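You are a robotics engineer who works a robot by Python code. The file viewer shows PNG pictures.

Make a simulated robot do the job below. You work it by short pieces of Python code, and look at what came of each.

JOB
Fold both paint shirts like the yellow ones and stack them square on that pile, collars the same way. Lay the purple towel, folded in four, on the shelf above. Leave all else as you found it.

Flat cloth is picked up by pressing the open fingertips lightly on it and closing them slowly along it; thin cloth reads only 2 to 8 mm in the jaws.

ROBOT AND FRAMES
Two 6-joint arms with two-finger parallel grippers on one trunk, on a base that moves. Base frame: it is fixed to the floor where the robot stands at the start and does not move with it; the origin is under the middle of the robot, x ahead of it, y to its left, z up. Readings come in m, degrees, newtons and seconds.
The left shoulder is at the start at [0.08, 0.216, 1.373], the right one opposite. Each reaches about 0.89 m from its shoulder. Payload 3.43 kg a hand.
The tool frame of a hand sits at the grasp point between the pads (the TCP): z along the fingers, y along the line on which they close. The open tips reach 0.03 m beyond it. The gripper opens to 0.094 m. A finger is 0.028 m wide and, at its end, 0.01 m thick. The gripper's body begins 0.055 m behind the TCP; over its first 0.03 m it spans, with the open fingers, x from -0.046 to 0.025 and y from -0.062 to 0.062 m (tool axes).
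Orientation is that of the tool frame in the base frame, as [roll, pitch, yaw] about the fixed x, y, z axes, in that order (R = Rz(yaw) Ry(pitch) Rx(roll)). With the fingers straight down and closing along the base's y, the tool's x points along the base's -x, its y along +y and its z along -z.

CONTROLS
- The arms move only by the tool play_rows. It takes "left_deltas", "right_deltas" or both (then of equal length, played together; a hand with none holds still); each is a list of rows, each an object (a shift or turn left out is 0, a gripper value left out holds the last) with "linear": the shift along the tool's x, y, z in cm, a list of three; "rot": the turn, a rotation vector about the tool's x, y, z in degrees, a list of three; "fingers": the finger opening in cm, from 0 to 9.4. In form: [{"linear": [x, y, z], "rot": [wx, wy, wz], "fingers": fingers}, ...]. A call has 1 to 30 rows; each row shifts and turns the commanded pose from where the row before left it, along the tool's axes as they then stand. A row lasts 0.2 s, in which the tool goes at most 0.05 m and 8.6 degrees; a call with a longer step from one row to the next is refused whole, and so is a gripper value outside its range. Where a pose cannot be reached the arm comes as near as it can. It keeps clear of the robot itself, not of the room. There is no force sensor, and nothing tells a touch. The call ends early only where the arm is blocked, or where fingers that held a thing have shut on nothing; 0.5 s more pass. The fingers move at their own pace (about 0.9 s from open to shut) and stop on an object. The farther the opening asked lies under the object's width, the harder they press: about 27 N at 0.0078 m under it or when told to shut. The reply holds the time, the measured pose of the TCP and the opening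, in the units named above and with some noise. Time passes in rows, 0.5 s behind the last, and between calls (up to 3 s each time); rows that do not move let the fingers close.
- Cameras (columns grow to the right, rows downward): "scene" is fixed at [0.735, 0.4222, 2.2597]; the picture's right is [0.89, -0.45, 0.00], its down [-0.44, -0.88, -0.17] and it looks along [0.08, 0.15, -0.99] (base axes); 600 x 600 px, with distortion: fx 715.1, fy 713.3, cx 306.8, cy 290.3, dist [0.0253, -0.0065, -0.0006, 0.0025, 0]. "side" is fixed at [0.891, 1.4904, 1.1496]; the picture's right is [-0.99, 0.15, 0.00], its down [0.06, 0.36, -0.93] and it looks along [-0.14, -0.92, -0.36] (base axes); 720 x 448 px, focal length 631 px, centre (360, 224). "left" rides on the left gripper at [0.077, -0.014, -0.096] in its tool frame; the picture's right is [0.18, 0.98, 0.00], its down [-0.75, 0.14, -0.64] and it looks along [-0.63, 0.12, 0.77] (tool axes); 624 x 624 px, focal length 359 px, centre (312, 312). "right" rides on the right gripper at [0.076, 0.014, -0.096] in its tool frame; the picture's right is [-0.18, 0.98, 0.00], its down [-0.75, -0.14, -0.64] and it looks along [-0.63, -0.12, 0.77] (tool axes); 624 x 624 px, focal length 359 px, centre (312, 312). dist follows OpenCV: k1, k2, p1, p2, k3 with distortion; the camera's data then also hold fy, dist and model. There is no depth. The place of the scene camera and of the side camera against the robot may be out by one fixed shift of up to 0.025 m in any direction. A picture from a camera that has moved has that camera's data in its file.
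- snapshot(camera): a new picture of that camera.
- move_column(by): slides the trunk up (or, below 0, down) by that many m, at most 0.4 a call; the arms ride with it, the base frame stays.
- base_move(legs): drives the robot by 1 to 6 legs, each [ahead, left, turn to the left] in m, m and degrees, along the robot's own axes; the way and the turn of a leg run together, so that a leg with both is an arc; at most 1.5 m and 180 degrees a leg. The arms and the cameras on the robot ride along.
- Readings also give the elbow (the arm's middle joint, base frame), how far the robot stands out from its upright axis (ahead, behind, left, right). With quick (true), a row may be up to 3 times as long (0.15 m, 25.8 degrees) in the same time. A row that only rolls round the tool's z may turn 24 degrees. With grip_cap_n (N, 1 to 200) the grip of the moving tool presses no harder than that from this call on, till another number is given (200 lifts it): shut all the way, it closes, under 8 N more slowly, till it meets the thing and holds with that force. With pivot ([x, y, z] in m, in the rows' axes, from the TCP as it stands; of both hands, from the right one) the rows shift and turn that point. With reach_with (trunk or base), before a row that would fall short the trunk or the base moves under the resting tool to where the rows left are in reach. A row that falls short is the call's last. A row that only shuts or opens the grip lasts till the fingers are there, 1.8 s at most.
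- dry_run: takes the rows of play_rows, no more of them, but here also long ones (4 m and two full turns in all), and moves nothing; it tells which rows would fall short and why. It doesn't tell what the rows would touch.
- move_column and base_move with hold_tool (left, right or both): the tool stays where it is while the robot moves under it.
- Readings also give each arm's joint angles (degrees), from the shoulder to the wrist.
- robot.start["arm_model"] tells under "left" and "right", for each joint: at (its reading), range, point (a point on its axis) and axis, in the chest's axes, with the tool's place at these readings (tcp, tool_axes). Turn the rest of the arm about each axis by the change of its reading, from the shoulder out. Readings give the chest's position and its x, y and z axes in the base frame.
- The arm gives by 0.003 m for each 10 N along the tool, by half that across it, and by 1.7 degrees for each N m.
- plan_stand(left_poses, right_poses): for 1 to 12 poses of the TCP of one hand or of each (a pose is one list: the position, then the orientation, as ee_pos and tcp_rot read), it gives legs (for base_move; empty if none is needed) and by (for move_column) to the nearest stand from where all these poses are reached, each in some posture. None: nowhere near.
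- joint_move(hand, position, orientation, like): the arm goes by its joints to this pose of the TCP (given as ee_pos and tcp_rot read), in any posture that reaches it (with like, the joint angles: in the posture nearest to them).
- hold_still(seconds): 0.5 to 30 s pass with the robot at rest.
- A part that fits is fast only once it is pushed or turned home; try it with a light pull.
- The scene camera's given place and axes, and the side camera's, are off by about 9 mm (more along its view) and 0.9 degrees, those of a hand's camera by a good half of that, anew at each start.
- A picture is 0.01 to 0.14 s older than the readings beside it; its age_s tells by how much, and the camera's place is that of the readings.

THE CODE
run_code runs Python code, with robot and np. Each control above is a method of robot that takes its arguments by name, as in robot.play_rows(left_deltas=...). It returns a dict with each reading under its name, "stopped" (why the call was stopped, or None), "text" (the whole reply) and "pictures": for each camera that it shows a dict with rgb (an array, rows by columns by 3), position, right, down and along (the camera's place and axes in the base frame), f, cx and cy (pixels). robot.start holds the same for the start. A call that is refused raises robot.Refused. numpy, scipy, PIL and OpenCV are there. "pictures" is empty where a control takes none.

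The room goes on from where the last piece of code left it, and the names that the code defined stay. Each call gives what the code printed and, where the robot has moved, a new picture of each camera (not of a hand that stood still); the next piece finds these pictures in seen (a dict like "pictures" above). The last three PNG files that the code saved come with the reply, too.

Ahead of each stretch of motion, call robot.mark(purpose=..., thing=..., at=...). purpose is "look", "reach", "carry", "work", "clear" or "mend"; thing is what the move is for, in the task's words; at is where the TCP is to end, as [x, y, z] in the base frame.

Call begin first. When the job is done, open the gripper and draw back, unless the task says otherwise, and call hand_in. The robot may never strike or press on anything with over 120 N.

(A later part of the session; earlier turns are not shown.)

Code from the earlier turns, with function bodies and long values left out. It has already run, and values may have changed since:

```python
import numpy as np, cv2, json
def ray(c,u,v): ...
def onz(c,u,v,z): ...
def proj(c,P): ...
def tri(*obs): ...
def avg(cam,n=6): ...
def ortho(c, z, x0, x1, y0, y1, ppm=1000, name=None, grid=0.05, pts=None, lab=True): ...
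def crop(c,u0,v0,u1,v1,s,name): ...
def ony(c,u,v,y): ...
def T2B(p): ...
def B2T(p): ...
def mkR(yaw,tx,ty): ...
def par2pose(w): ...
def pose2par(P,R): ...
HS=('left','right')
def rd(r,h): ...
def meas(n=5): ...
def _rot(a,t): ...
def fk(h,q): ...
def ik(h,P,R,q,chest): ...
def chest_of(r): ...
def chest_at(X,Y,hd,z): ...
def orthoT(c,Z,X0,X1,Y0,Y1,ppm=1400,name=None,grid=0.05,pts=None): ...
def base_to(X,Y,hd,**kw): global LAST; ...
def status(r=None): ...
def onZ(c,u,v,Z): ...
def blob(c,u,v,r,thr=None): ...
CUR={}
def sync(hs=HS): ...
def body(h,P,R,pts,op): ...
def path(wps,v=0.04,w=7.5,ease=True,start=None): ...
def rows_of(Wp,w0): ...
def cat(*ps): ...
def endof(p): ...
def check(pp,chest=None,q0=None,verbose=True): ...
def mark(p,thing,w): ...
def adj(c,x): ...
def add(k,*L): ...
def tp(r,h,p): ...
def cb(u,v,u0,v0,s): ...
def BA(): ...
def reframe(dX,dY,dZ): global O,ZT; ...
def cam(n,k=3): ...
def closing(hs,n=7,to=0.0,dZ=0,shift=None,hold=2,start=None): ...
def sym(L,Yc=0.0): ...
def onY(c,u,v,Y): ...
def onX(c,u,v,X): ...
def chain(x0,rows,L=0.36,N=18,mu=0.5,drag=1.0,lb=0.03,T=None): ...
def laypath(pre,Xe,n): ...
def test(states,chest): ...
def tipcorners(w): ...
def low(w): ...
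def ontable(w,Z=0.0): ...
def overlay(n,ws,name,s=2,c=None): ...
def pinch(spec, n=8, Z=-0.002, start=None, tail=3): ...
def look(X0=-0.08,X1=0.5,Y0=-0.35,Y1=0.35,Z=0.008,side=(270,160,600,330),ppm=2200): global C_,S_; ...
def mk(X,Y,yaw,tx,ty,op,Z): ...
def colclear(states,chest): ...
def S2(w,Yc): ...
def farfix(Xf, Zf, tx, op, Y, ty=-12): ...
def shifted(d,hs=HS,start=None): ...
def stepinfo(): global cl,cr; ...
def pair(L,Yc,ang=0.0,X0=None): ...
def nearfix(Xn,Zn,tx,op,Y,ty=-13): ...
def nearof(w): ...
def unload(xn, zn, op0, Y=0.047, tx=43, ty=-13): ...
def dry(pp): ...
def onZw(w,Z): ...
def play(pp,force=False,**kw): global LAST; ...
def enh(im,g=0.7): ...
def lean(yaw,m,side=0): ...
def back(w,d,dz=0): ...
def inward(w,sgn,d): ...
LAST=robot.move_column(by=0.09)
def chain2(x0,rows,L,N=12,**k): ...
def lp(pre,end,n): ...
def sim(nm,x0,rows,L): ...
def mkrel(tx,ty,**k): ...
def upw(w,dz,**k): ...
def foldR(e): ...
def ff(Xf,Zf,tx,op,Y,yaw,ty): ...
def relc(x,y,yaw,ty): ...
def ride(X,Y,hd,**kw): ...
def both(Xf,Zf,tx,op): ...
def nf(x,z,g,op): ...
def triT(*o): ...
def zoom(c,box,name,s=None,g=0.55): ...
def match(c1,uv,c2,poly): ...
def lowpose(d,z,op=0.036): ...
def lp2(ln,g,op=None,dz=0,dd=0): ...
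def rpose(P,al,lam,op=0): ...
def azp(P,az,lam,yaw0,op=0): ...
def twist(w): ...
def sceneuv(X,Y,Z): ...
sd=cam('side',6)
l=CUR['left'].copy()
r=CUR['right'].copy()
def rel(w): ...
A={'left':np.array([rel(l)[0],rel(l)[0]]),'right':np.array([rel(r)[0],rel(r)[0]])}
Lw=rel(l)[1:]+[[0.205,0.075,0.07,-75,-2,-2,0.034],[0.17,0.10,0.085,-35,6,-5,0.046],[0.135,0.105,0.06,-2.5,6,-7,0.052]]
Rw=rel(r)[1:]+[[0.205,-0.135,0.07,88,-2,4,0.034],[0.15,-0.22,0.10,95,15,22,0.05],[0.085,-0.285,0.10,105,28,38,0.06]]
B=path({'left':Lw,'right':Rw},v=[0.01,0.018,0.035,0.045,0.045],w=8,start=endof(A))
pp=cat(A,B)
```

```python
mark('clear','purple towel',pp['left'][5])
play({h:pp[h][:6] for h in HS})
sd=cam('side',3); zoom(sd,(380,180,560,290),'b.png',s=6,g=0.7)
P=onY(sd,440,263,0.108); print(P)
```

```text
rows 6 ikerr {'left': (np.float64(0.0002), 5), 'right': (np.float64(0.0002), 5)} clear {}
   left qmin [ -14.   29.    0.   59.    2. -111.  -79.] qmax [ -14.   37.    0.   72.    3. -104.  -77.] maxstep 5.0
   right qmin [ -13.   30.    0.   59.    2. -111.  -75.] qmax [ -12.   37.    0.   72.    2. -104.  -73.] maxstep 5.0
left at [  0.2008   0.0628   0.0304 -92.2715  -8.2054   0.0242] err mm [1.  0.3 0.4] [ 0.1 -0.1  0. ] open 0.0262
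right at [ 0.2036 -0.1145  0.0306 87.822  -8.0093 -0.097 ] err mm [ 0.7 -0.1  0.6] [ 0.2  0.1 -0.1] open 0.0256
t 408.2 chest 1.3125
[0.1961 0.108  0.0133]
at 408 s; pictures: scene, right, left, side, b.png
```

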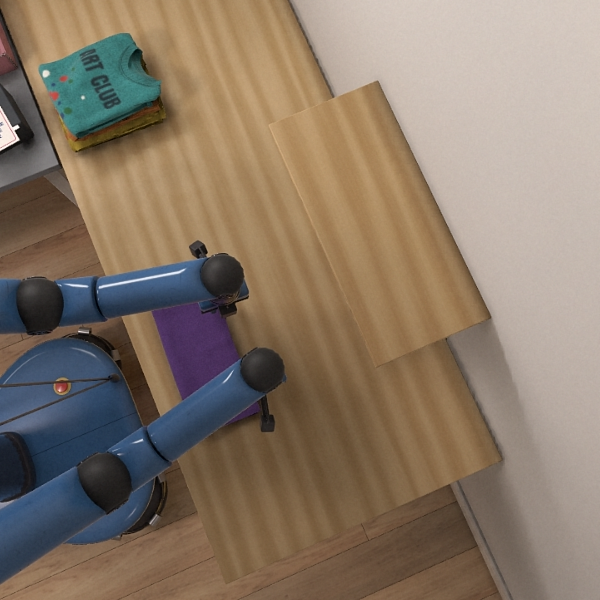

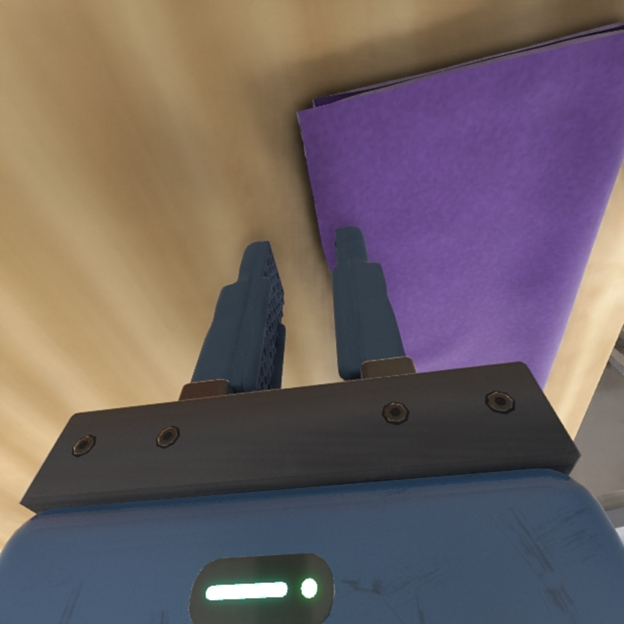

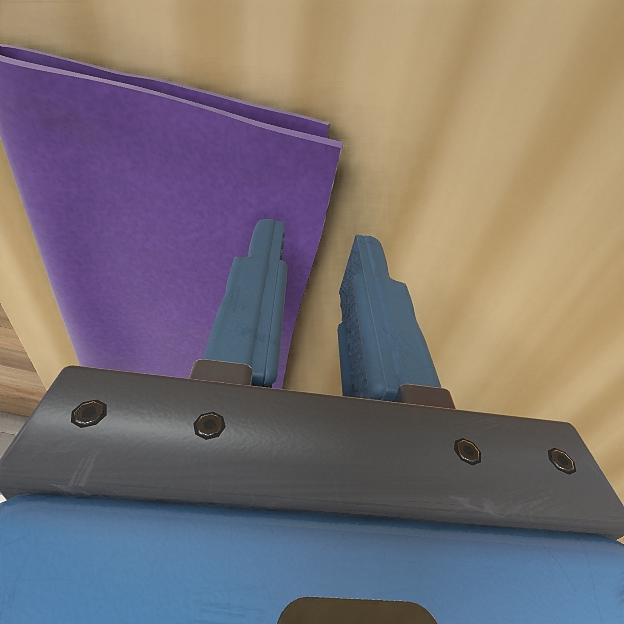

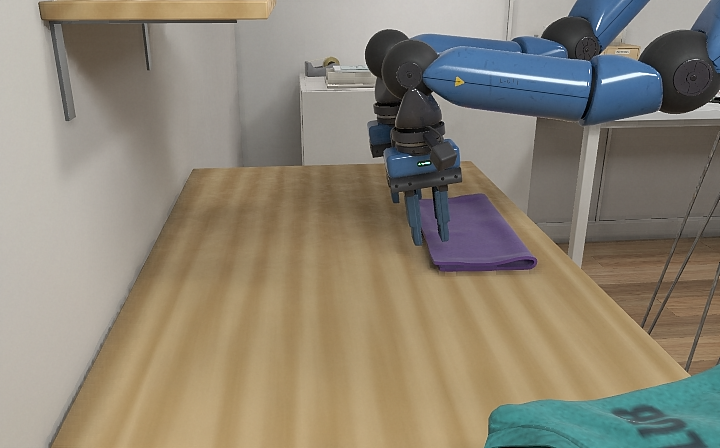

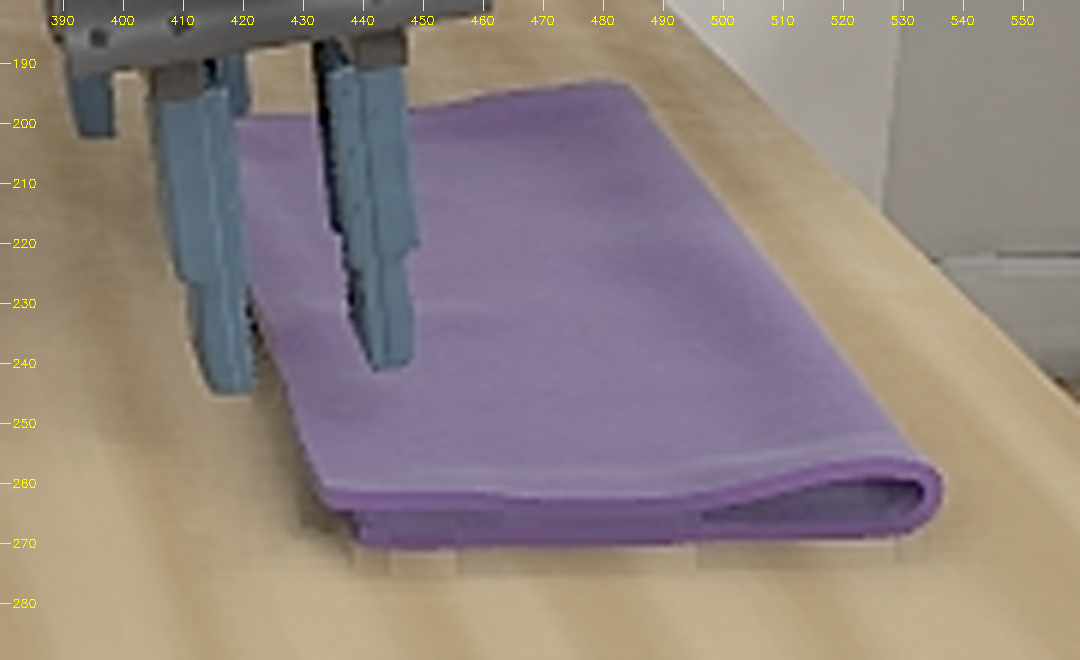

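```python
Lw=[[0.203,0.072,0.06,-75,-2,-2,0.034],[0.17,0.098,0.07,-38,5,-5,0.046],[0.137,0.105,0.05,-2.5,5,-7,0.052]]
Rw=[[0.203,-0.135,0.06,90,-2,4,0.034],[0.15,-0.22,0.095,96,15,22,0.05],[0.085,-0.285,0.10,105,28,38,0.06]]
pp=path({'left':Lw,'right':Rw},v=0.04,w=8)
mark('reach','purple towel, left end',[0.137,0.10,0.003,-2.5,2,-7,0.05])
play(pp)
look(-0.03,0.3,-0.22,0.2,0.012,side=None,ppm=3000)
cl=cam('left',3); cr=cam('right',3); sd=cam('side',4)
import linecache
ks=[k for k in linecache.cache if str(k).startswith('code')]
ks=sorted(ks,key=lambda k:int(k[4:]))
src={k:''.join(linecache.cache[k][2]) for k in ks}
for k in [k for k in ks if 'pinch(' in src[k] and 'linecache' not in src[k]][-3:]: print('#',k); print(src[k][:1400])
```

```text
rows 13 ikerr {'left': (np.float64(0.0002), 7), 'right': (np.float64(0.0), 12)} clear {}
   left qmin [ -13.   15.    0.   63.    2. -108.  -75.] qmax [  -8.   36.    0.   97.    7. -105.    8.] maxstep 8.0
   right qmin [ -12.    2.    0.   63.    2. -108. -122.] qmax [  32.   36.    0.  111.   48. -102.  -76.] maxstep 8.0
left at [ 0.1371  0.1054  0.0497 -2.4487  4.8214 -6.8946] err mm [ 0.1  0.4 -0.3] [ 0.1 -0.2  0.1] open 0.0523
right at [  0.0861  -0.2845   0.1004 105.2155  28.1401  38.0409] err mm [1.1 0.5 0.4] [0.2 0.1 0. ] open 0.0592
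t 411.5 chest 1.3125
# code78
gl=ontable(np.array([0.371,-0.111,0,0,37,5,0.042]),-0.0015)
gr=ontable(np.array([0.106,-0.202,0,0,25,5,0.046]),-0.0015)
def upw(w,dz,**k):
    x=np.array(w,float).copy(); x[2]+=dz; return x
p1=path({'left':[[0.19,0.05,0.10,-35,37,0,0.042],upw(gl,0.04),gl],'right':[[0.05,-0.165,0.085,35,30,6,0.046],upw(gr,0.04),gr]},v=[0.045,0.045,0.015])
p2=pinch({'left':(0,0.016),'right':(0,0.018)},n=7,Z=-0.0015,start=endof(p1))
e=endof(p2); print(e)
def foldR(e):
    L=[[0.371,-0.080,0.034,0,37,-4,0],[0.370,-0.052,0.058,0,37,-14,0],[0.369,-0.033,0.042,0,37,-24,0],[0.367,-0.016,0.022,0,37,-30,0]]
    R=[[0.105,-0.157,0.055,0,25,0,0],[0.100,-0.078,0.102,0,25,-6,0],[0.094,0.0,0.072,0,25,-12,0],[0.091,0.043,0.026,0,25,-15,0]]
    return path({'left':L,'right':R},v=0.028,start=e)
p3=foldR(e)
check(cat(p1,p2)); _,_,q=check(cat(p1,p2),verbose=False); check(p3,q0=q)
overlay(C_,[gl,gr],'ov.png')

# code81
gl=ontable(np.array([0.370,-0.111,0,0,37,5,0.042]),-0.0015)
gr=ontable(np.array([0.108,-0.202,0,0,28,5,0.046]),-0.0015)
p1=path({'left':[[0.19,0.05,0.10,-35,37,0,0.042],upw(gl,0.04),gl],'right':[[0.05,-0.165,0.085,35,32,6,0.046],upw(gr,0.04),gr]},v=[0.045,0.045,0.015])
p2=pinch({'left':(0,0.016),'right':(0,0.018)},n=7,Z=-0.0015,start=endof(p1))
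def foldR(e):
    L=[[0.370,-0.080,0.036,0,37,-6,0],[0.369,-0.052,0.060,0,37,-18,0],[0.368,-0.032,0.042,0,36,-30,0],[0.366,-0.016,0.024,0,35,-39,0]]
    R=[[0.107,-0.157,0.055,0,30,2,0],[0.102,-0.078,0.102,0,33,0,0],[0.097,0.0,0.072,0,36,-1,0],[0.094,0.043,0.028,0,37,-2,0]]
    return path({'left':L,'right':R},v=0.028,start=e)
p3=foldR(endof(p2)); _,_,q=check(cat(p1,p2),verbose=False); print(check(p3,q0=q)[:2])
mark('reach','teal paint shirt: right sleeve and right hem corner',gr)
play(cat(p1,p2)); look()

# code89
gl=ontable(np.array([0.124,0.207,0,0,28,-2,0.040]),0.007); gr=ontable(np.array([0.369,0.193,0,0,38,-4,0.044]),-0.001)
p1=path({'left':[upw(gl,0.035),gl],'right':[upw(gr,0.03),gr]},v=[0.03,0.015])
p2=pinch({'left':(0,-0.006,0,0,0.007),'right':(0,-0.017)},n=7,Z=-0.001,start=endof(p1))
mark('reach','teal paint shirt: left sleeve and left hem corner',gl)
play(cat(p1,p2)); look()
at 411 s; pictures: scene, right, left, side, top.png
```

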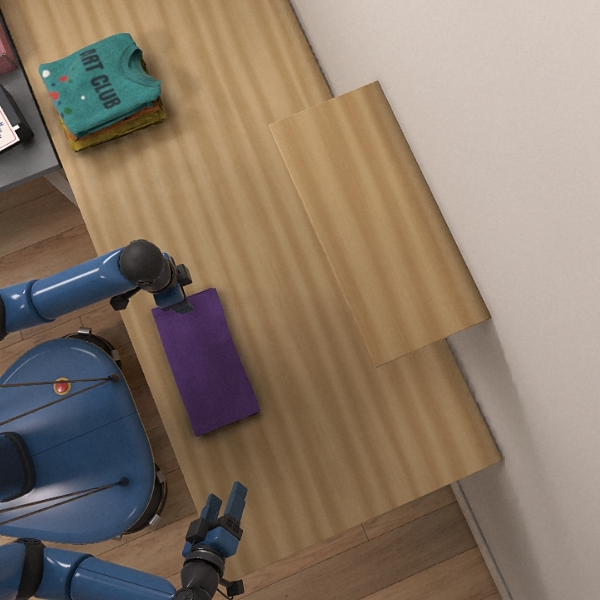

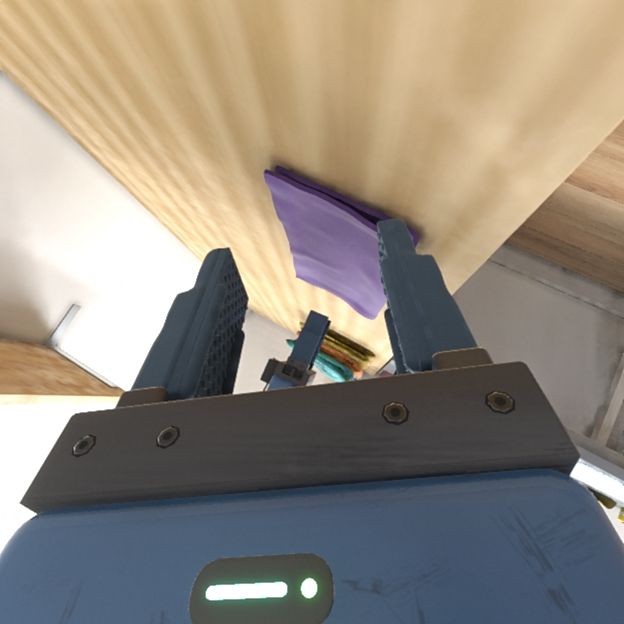

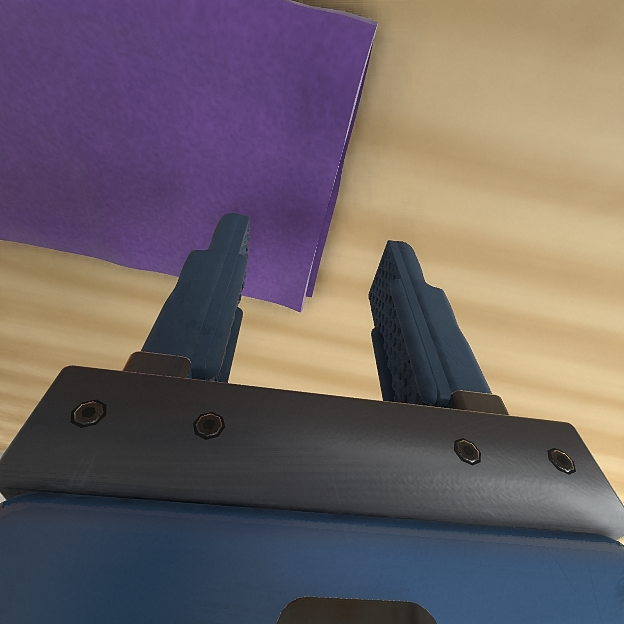

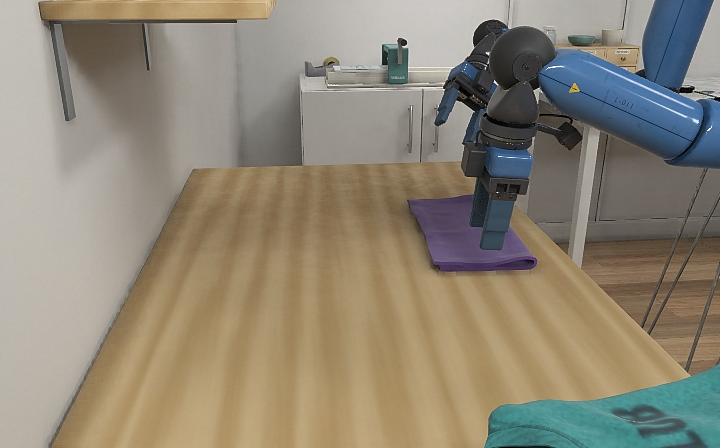

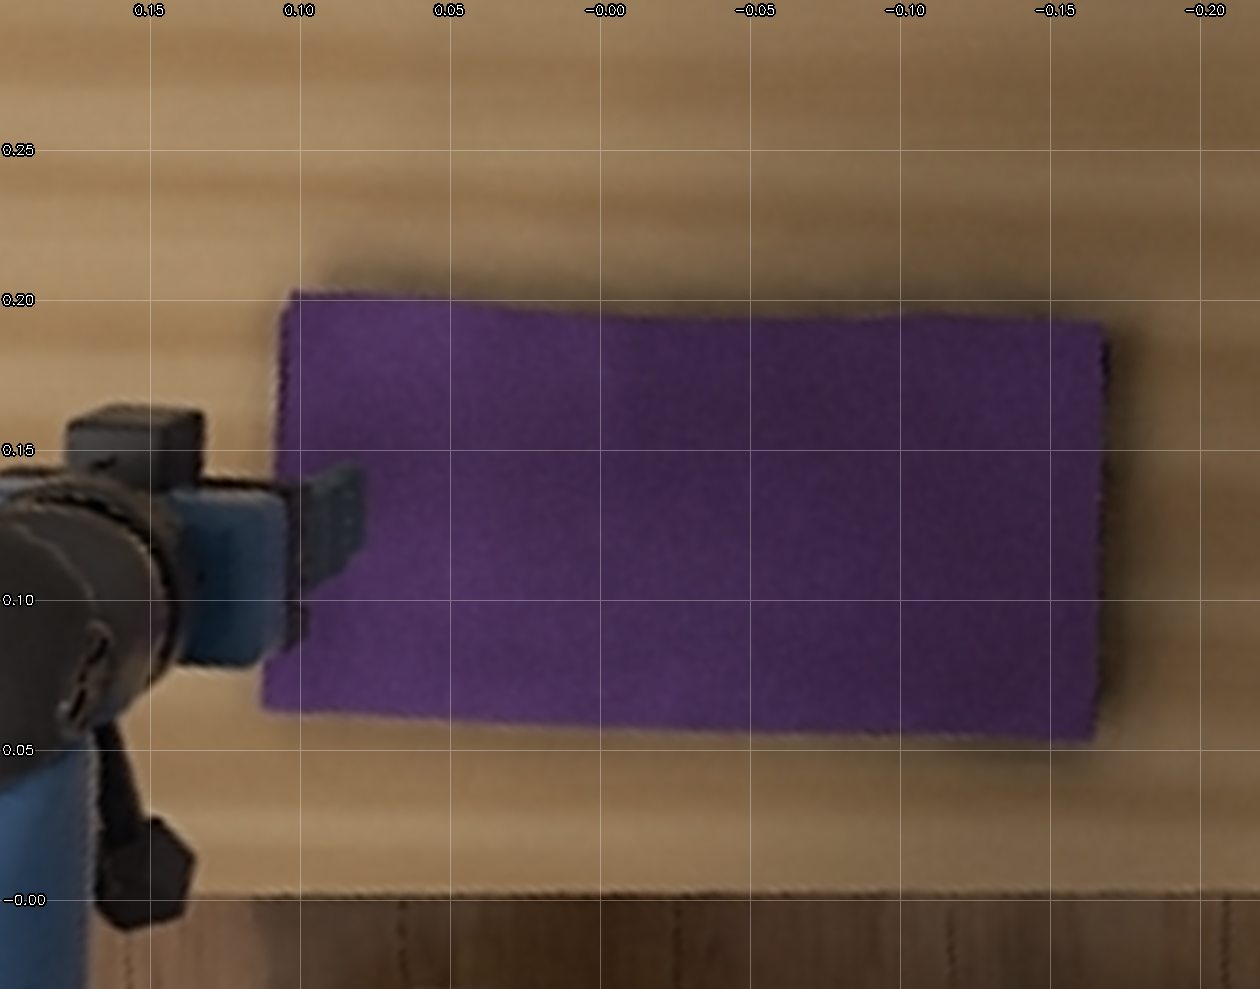

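```python
zoom(sd,(400,190,560,290),'a.png',s=10,g=0.7)
zoom(cl,(230,0,430,330),'h.png',s=4,g=0.55)
print('top corner',triT((sd,434,262.5),(cl,301,311)),'bottom corner',triT((sd,439.5,268),(cl,312,297)))
for uv in[(480,271),(480,267),(480,262),(530,256)]: print(uv,onY(sd,*uv,0.109).round(4))
for uv,z in[((345,158),0.004),((338,155),0.009),((330,215),0.004),((322,215),0.009),((377,22),0.012)]: print(uv,onZ(cl,*uv,z).round(4))
```

```text
top corner (array([0.2035, 0.1015, 0.0122]), [0.0009, 0.0009]) bottom corner (array([0.1966, 0.1064, 0.0058]), [0.0007, 0.0007])
(480, 271) [ 0.1405  0.109  -0.0006]
(480, 267) [0.141  0.109  0.0054]
(480, 262) [0.1415 0.109  0.0128]
(530, 256) [0.0726 0.109  0.0187]
(345, 158) [0.1131 0.1095 0.004 ]
(338, 155) [0.1105 0.1063 0.009 ]
(330, 215) [0.1421 0.1076 0.004 ]
(322, 215) [0.1402 0.1038 0.009 ]
(377, 22) [0.0641 0.1112 0.012 ]
at 411 s; pictures: a.png, h.png
```

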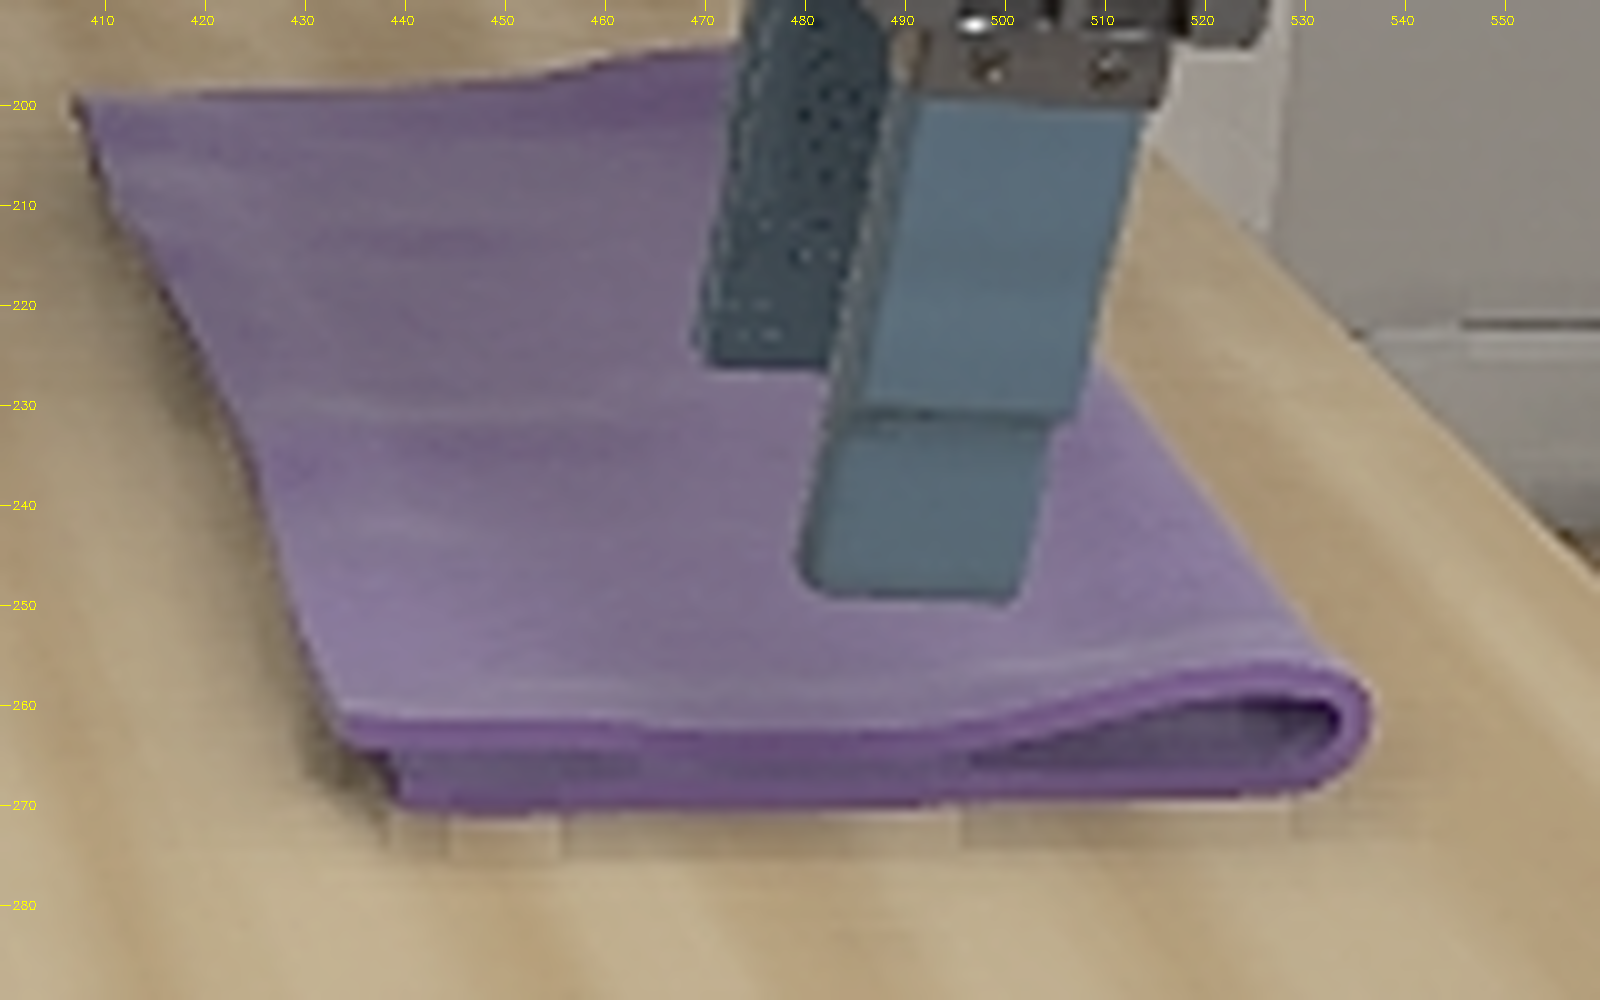

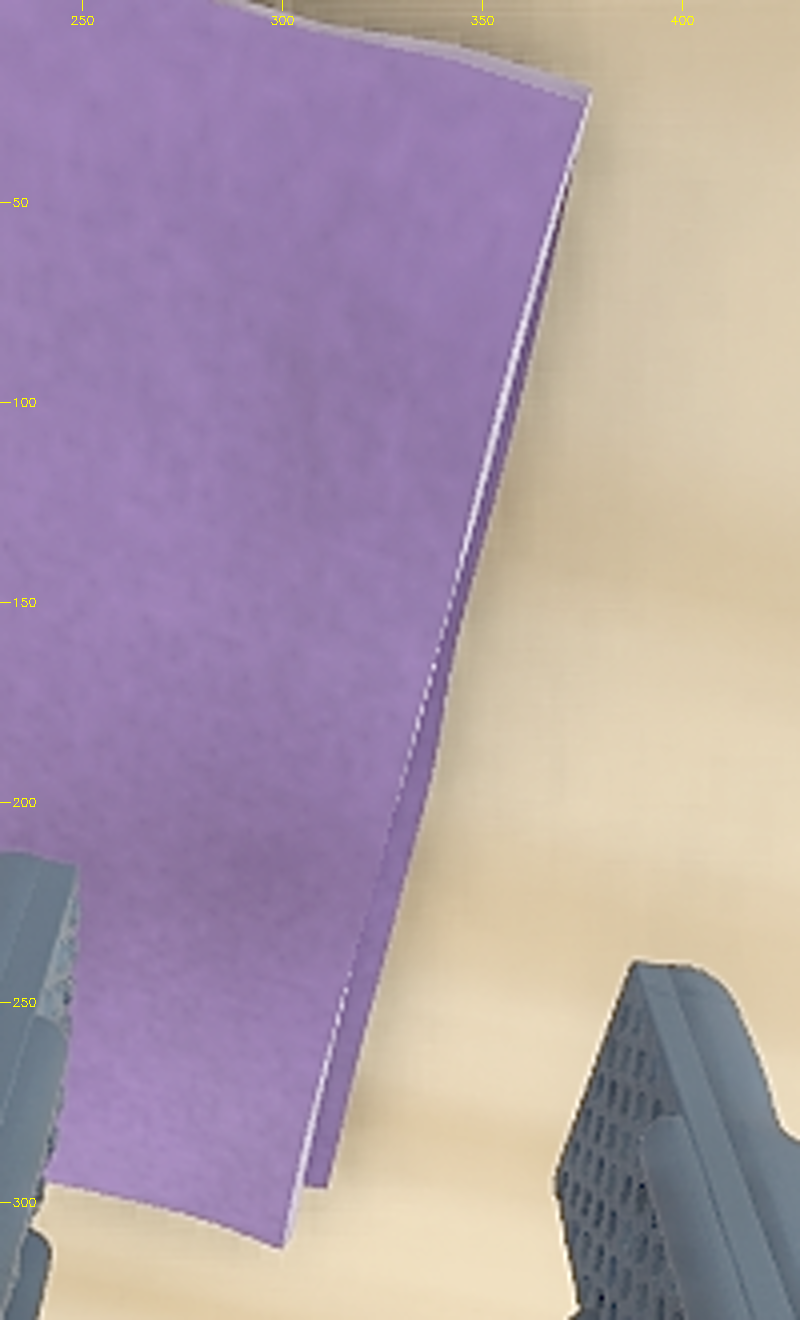

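```python
g=ontable(np.array([0.137,0.0935,0,-2.8,1,-7,0.044]),0.0)
p1=path({'left':[upw(g,0.02),g]},v=[0.02,0.01])
p2=pinch({'left':(-0.0008,-0.016,0,-4)},n=9,Z=0.0,start=endof(p1),tail=2)
for w in p2['left'][::2]:
    x=w.copy(); x[6]=max(x[6],0.012); t=tipcorners(x); print(w.round(4),t[:4,2].min().round(4),t[4:,2].min().round(4),t[0,1].round(4),t[4,1].round(4))
mark('reach','purple towel, left end',g)
play(cat(p1,p2))
cl=cam('left',3); sd=cam('side',4); cr=cam('right',2)
zoom(sd,(400,190,560,290),'a.png',s=10,g=0.7)
zoom(cl,(130,0,480,400),'h.png',s=3,g=0.55)
```

```text
[ 0.137   0.0935  0.0042 -2.8     1.     -7.      0.0391] 0.0063 0.0004 0.0725 0.1133
[ 0.1368  0.0889  0.0041 -2.8     1.     -8.1503  0.0293] 0.006 0.0005 0.0728 0.1038
[ 0.1365  0.0843  0.0038 -2.8     1.     -9.3007  0.0196] 0.0052 0.0005 0.0731 0.0943
[  0.1363   0.0797   0.0034  -2.8      1.     -10.451    0.0098] 0.0043 0.0004 0.0722 0.086
[  0.1362   0.0775   0.0031  -2.8      1.     -11.       0.    ] 0.0041 -0.0001 0.07 0.0838
[  0.1362   0.0775   0.0031  -2.8      1.     -11.       0.    ] 0.0041 -0.0001 0.07 0.0838
rows 16 ikerr {'left': (np.float64(0.0002), 2), 'right': (np.float64(0.0), 15)} clear {}
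   left qmin [  -9.   16.    0.   87.    7. -106.    8.] qmax [  -9.   17.    0.   95.   11. -100.    9.] maxstep 4.0
left at [  0.1366   0.0764   0.0061  -2.7152   1.1831 -11.1653] err mm [ 0.4 -1.1  3. ] [ 0.1  0.2 -0.2] open 0.0078
t 420.4 chest 1.3125
at 421 s; pictures: scene, left, side, a.png, h.png
```

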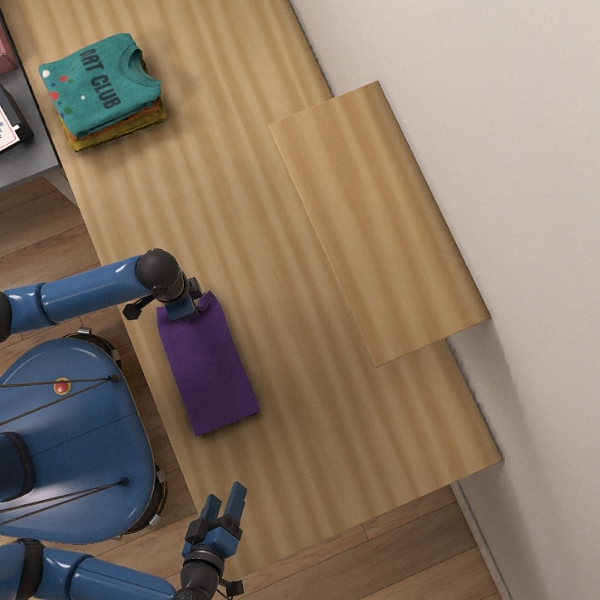

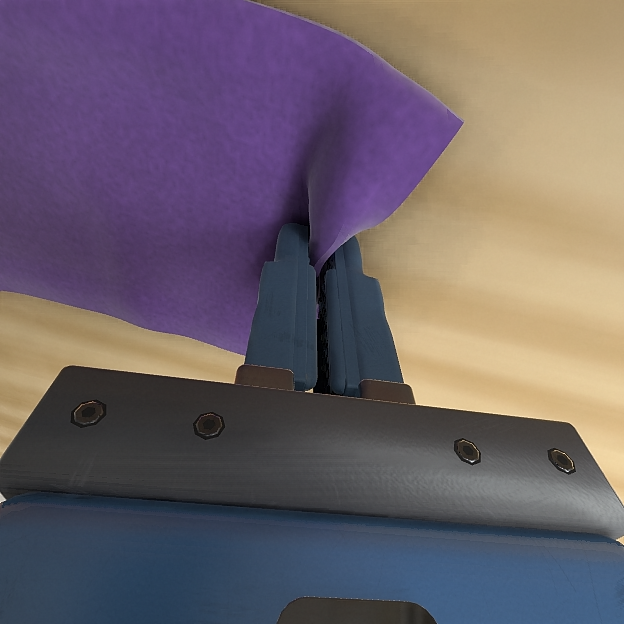

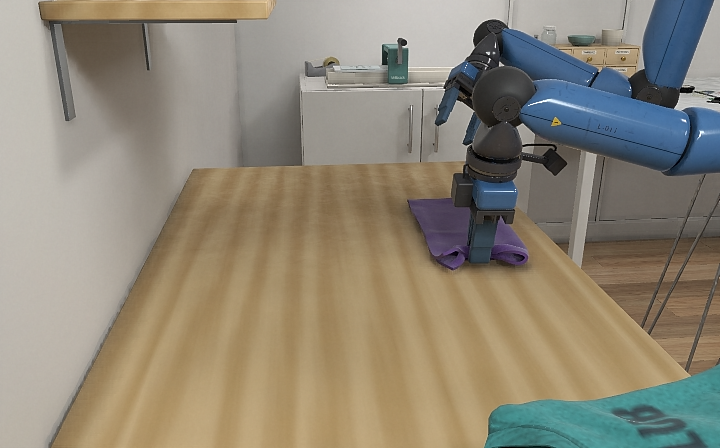

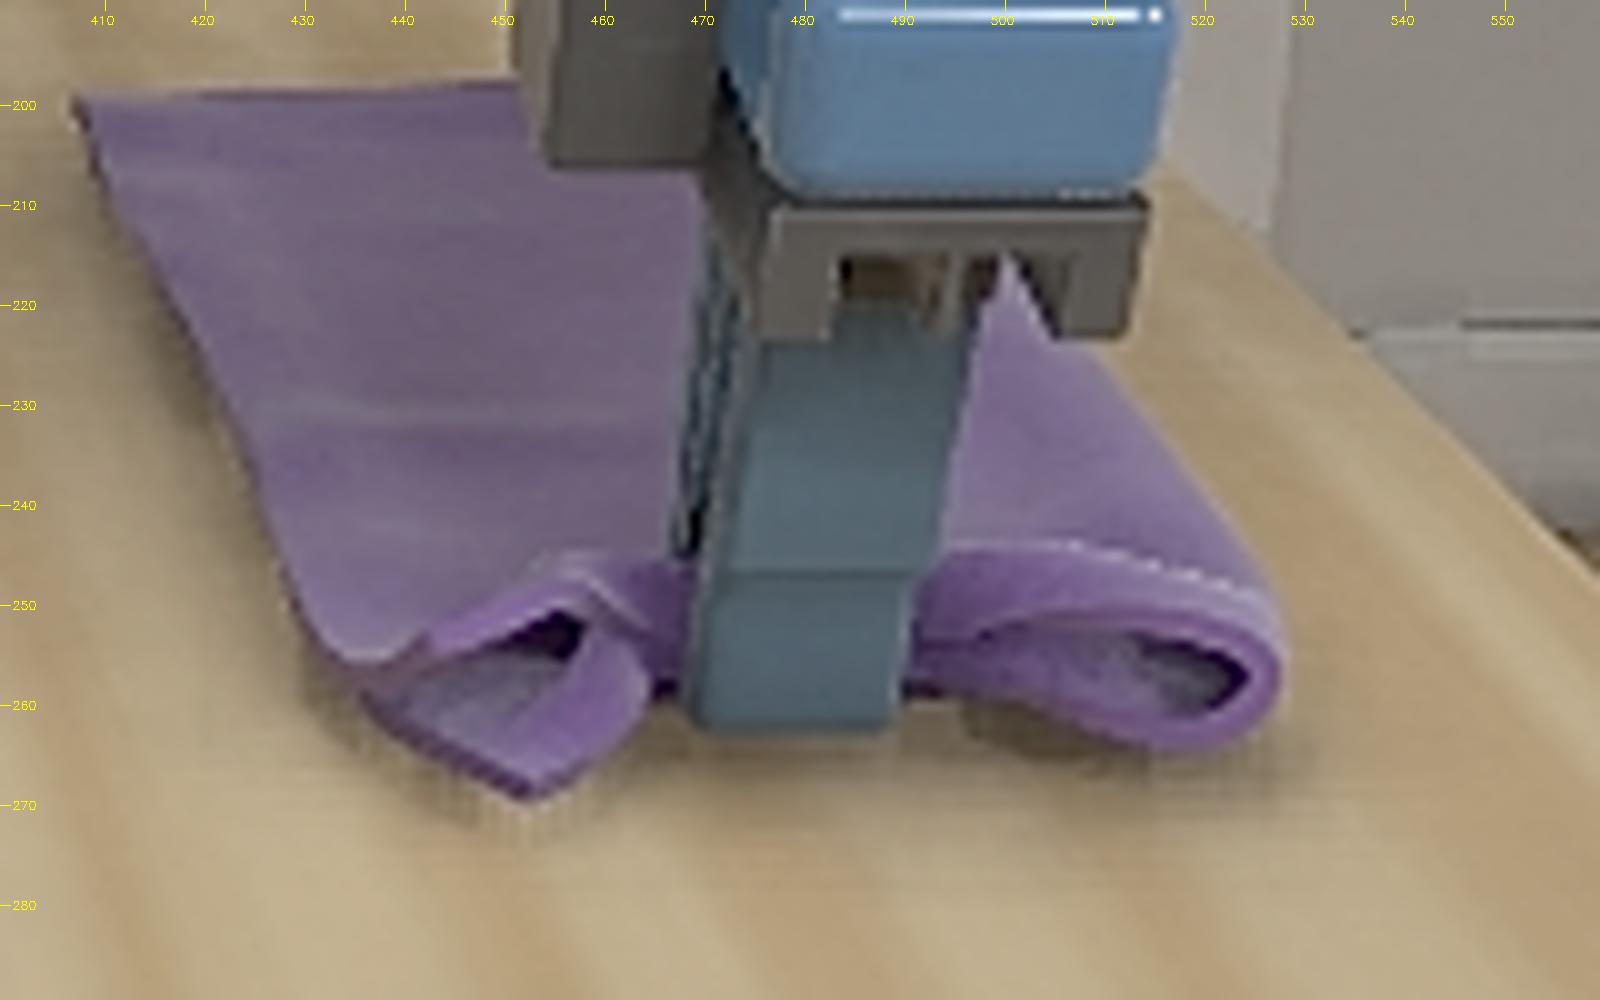

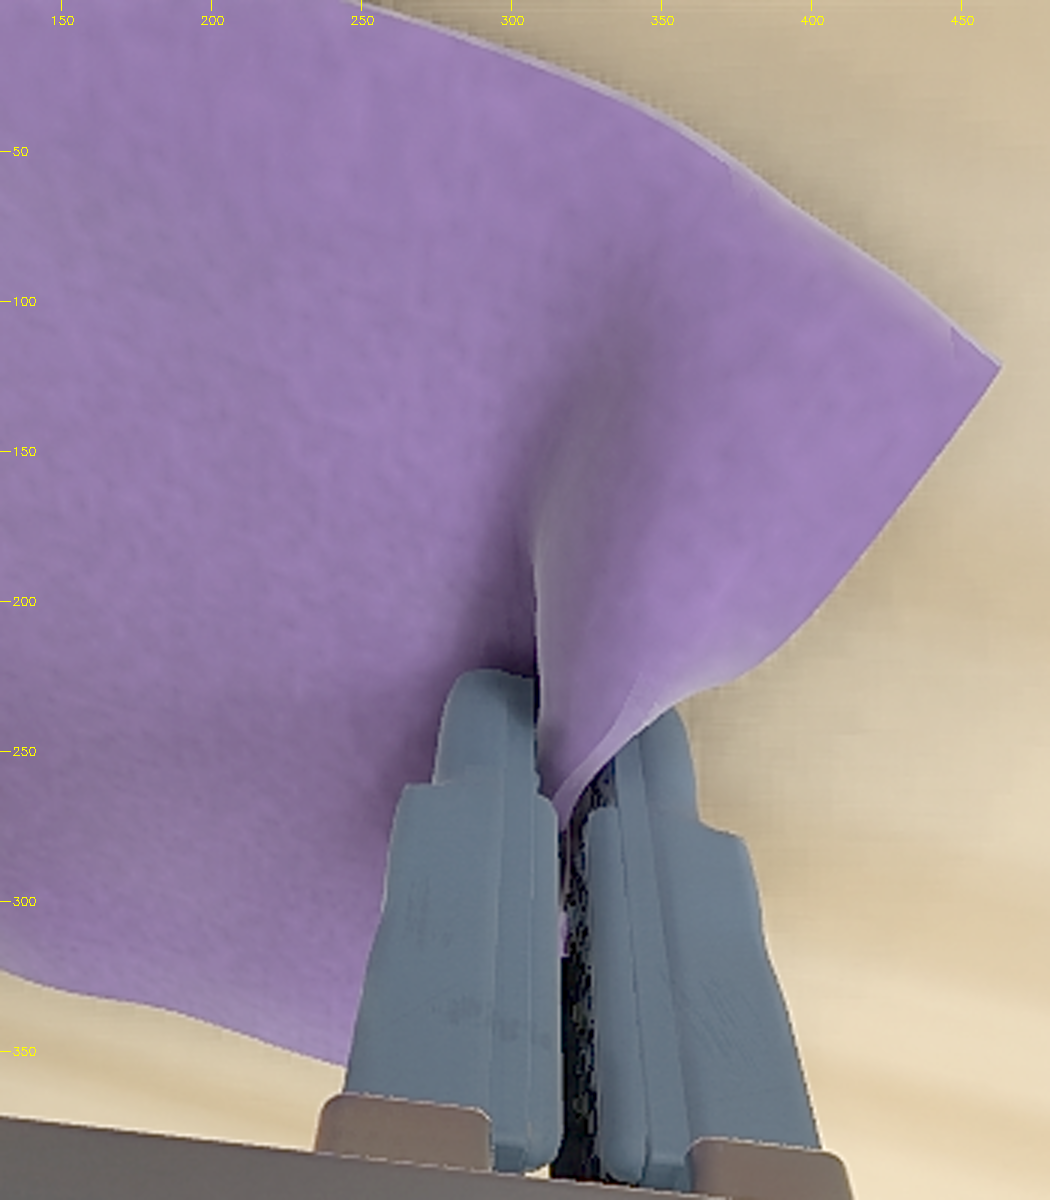

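```python
Lw=[[0.1365,0.062,0.038,-2.7,2,-11,0],[0.135,0.026,0.072,-2.6,5,-7,0],[0.1325,-0.028,0.090,-2.5,7,2,0],[0.130,-0.080,0.072,-2.5,5,14,0],[0.1285,-0.110,0.044,-2.5,1,22,0]]
pp=path({'left':Lw},v=0.02); check(pp)
print(pp['left'][:,[1,2,5]].round(3).tolist())
mark('work','purple towel',Lw[-1])
k=int(np.argmin(np.abs(pp['left'][:,1]+0.0)))+1
play({'left':pp['left'][:k]}); rest={'left':pp['left'][k:]}
cl=cam('left',2); sd=cam('side',4)
zoom(sd,(390,150,560,290),'a.png',s=8,g=0.7)
```

```text
rows 14 ikerr {'left': (np.float64(0.0001), 0), 'right': (np.float64(0.0), 13)} clear {}
   left qmin [ -42.   17.    0.   48.  -17. -111.    9.] qmax [  -9.   43.    0.   96.   11. -102.   37.] maxstep 12.0
[[0.075, 0.012, -11.0], [0.067, 0.029, -11.0], [0.057, 0.044, -10.83], [0.044, 0.059, -9.474], [0.03, 0.07, -7.471], [0.014, 0.078, -5.243], [-0.004, 0.086, -2.345], [-0.022, 0.09, 0.948], [-0.04, 0.089, 4.553], [-0.059, 0.083, 8.716], [-0.076, 0.074, 12.895], [-0.09, 0.065, 16.677], [-0.104, 0.052, 20.267], [-0.11, 0.044, 22.0]]
rows 7 ikerr {'left': (np.float64(0.0001), 0), 'right': (np.float64(0.0), 6)} clear {}
   left qmin [ -24.   17.    0.   88.   -0. -110.    9.] qmax [  -9.   21.    0.   96.   11. -102.   21.] maxstep 4.0
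left at [ 0.1339 -0.0048  0.0859 -2.3693  6.4095 -2.358 ] err mm [ 0.3 -0.5  0.3] [ 0.2 -0.1 -0. ] open 0.0073
t 422.4 chest 1.3125
at 422 s; pictures: scene, left, side, a.png
```

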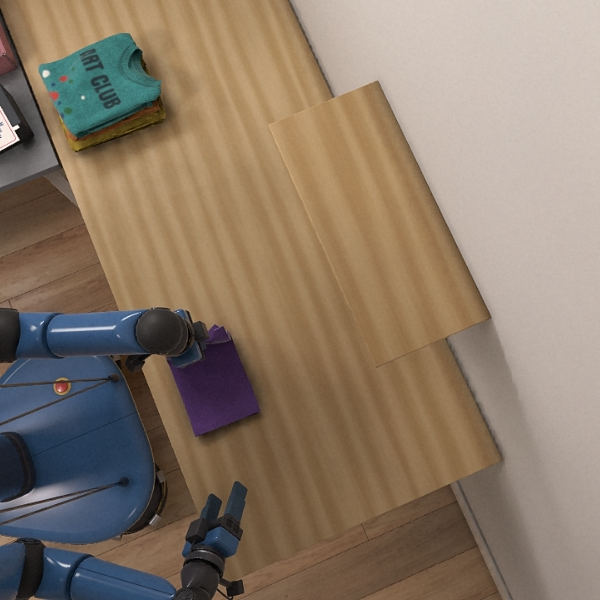

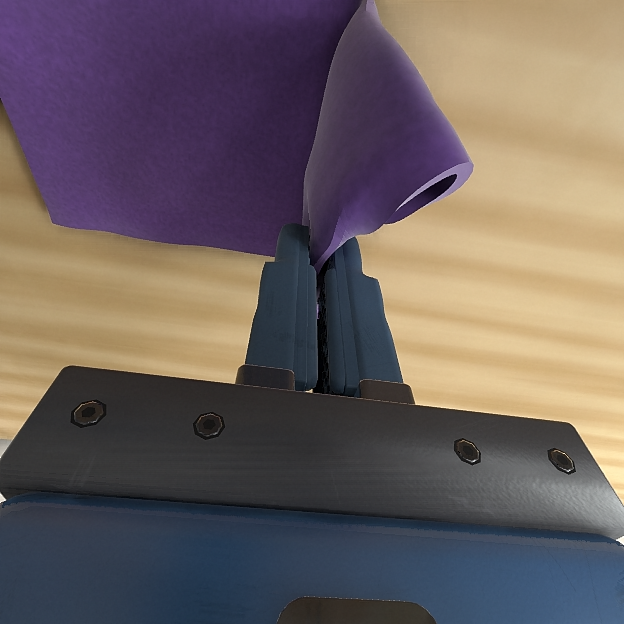

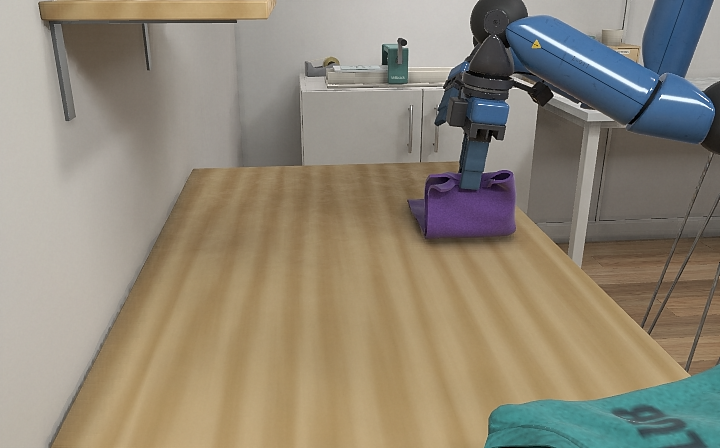

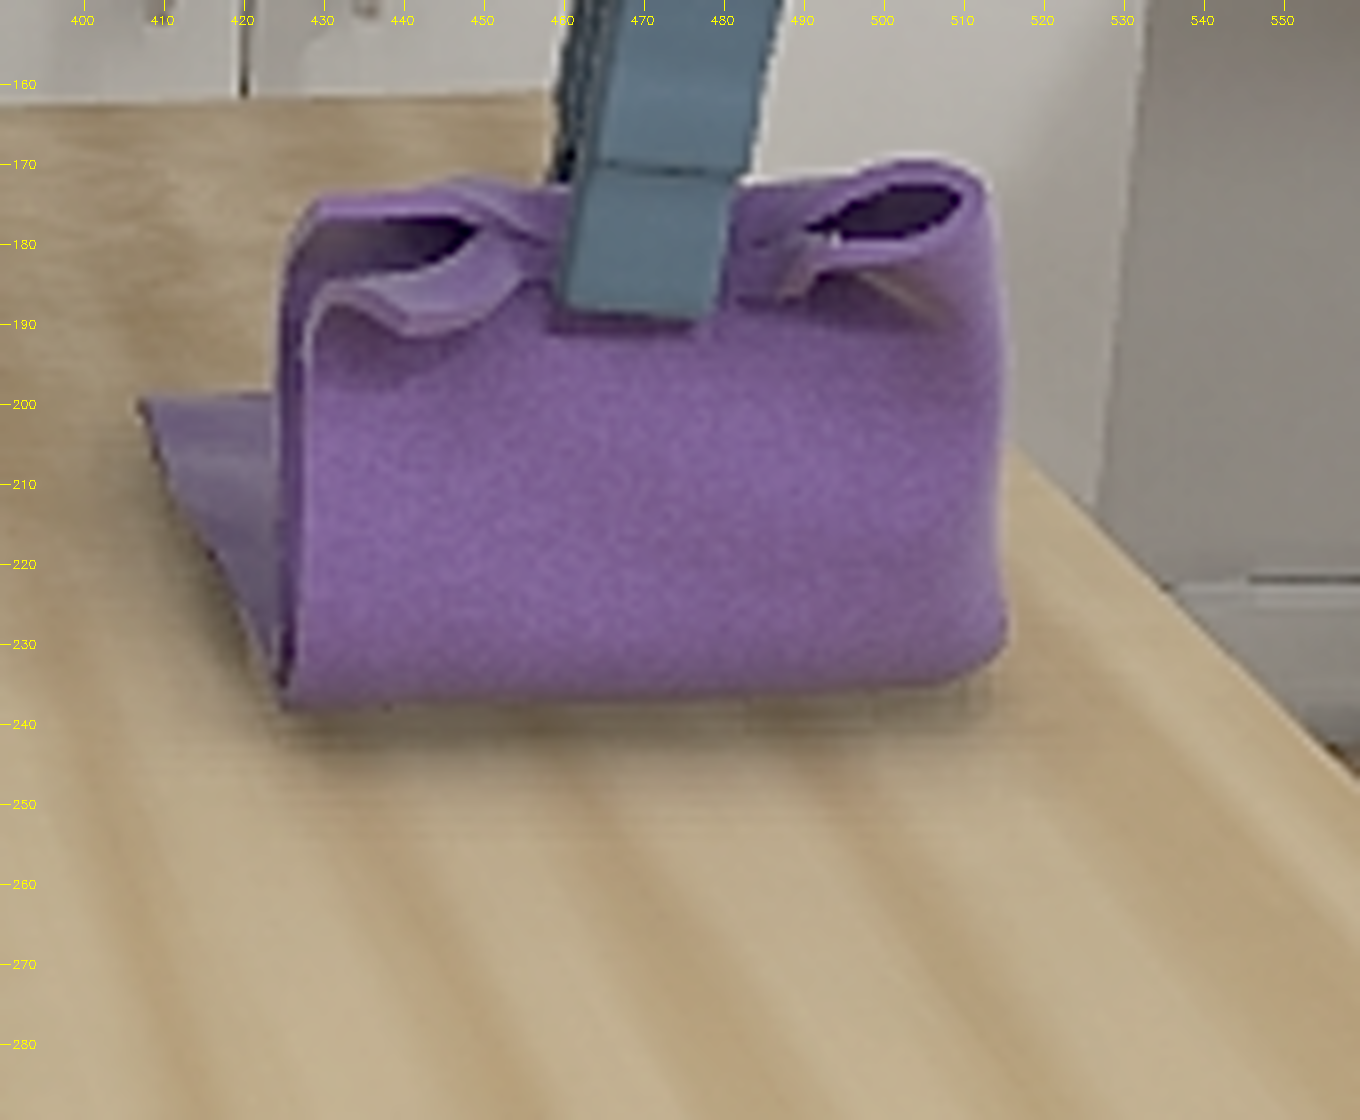

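```python
play(rest)
look(-0.03,0.3,-0.25,0.12,0.015,side=None,ppm=3200)
cl=cam('left',3); sd=cam('side',4); cr=cam('right',3)
zoom(sd,(390,150,560,270),'a.png',s=8,g=0.7)
zoom(cr,(200,120,460,340),'r.png',s=5,g=0.7)
```

```text
rows 7 ikerr {'left': (np.float64(0.0), 6), 'right': (np.float64(0.0), 6)} clear {}
   left qmin [ -42.   23.    0.   48.  -18. -111.   23.] qmax [ -28.   43.    0.   93.   -4. -105.   37.] maxstep 11.0
left at [ 0.1297 -0.1104  0.0438 -2.45    0.949  22.1797] err mm [ 1.2 -0.4 -0.2] [ 0.1 -0.1  0.2] open 0.0071
t 424.3 chest 1.3125
at 424 s; pictures: scene, left, side, top.png, a.png, r.png
```

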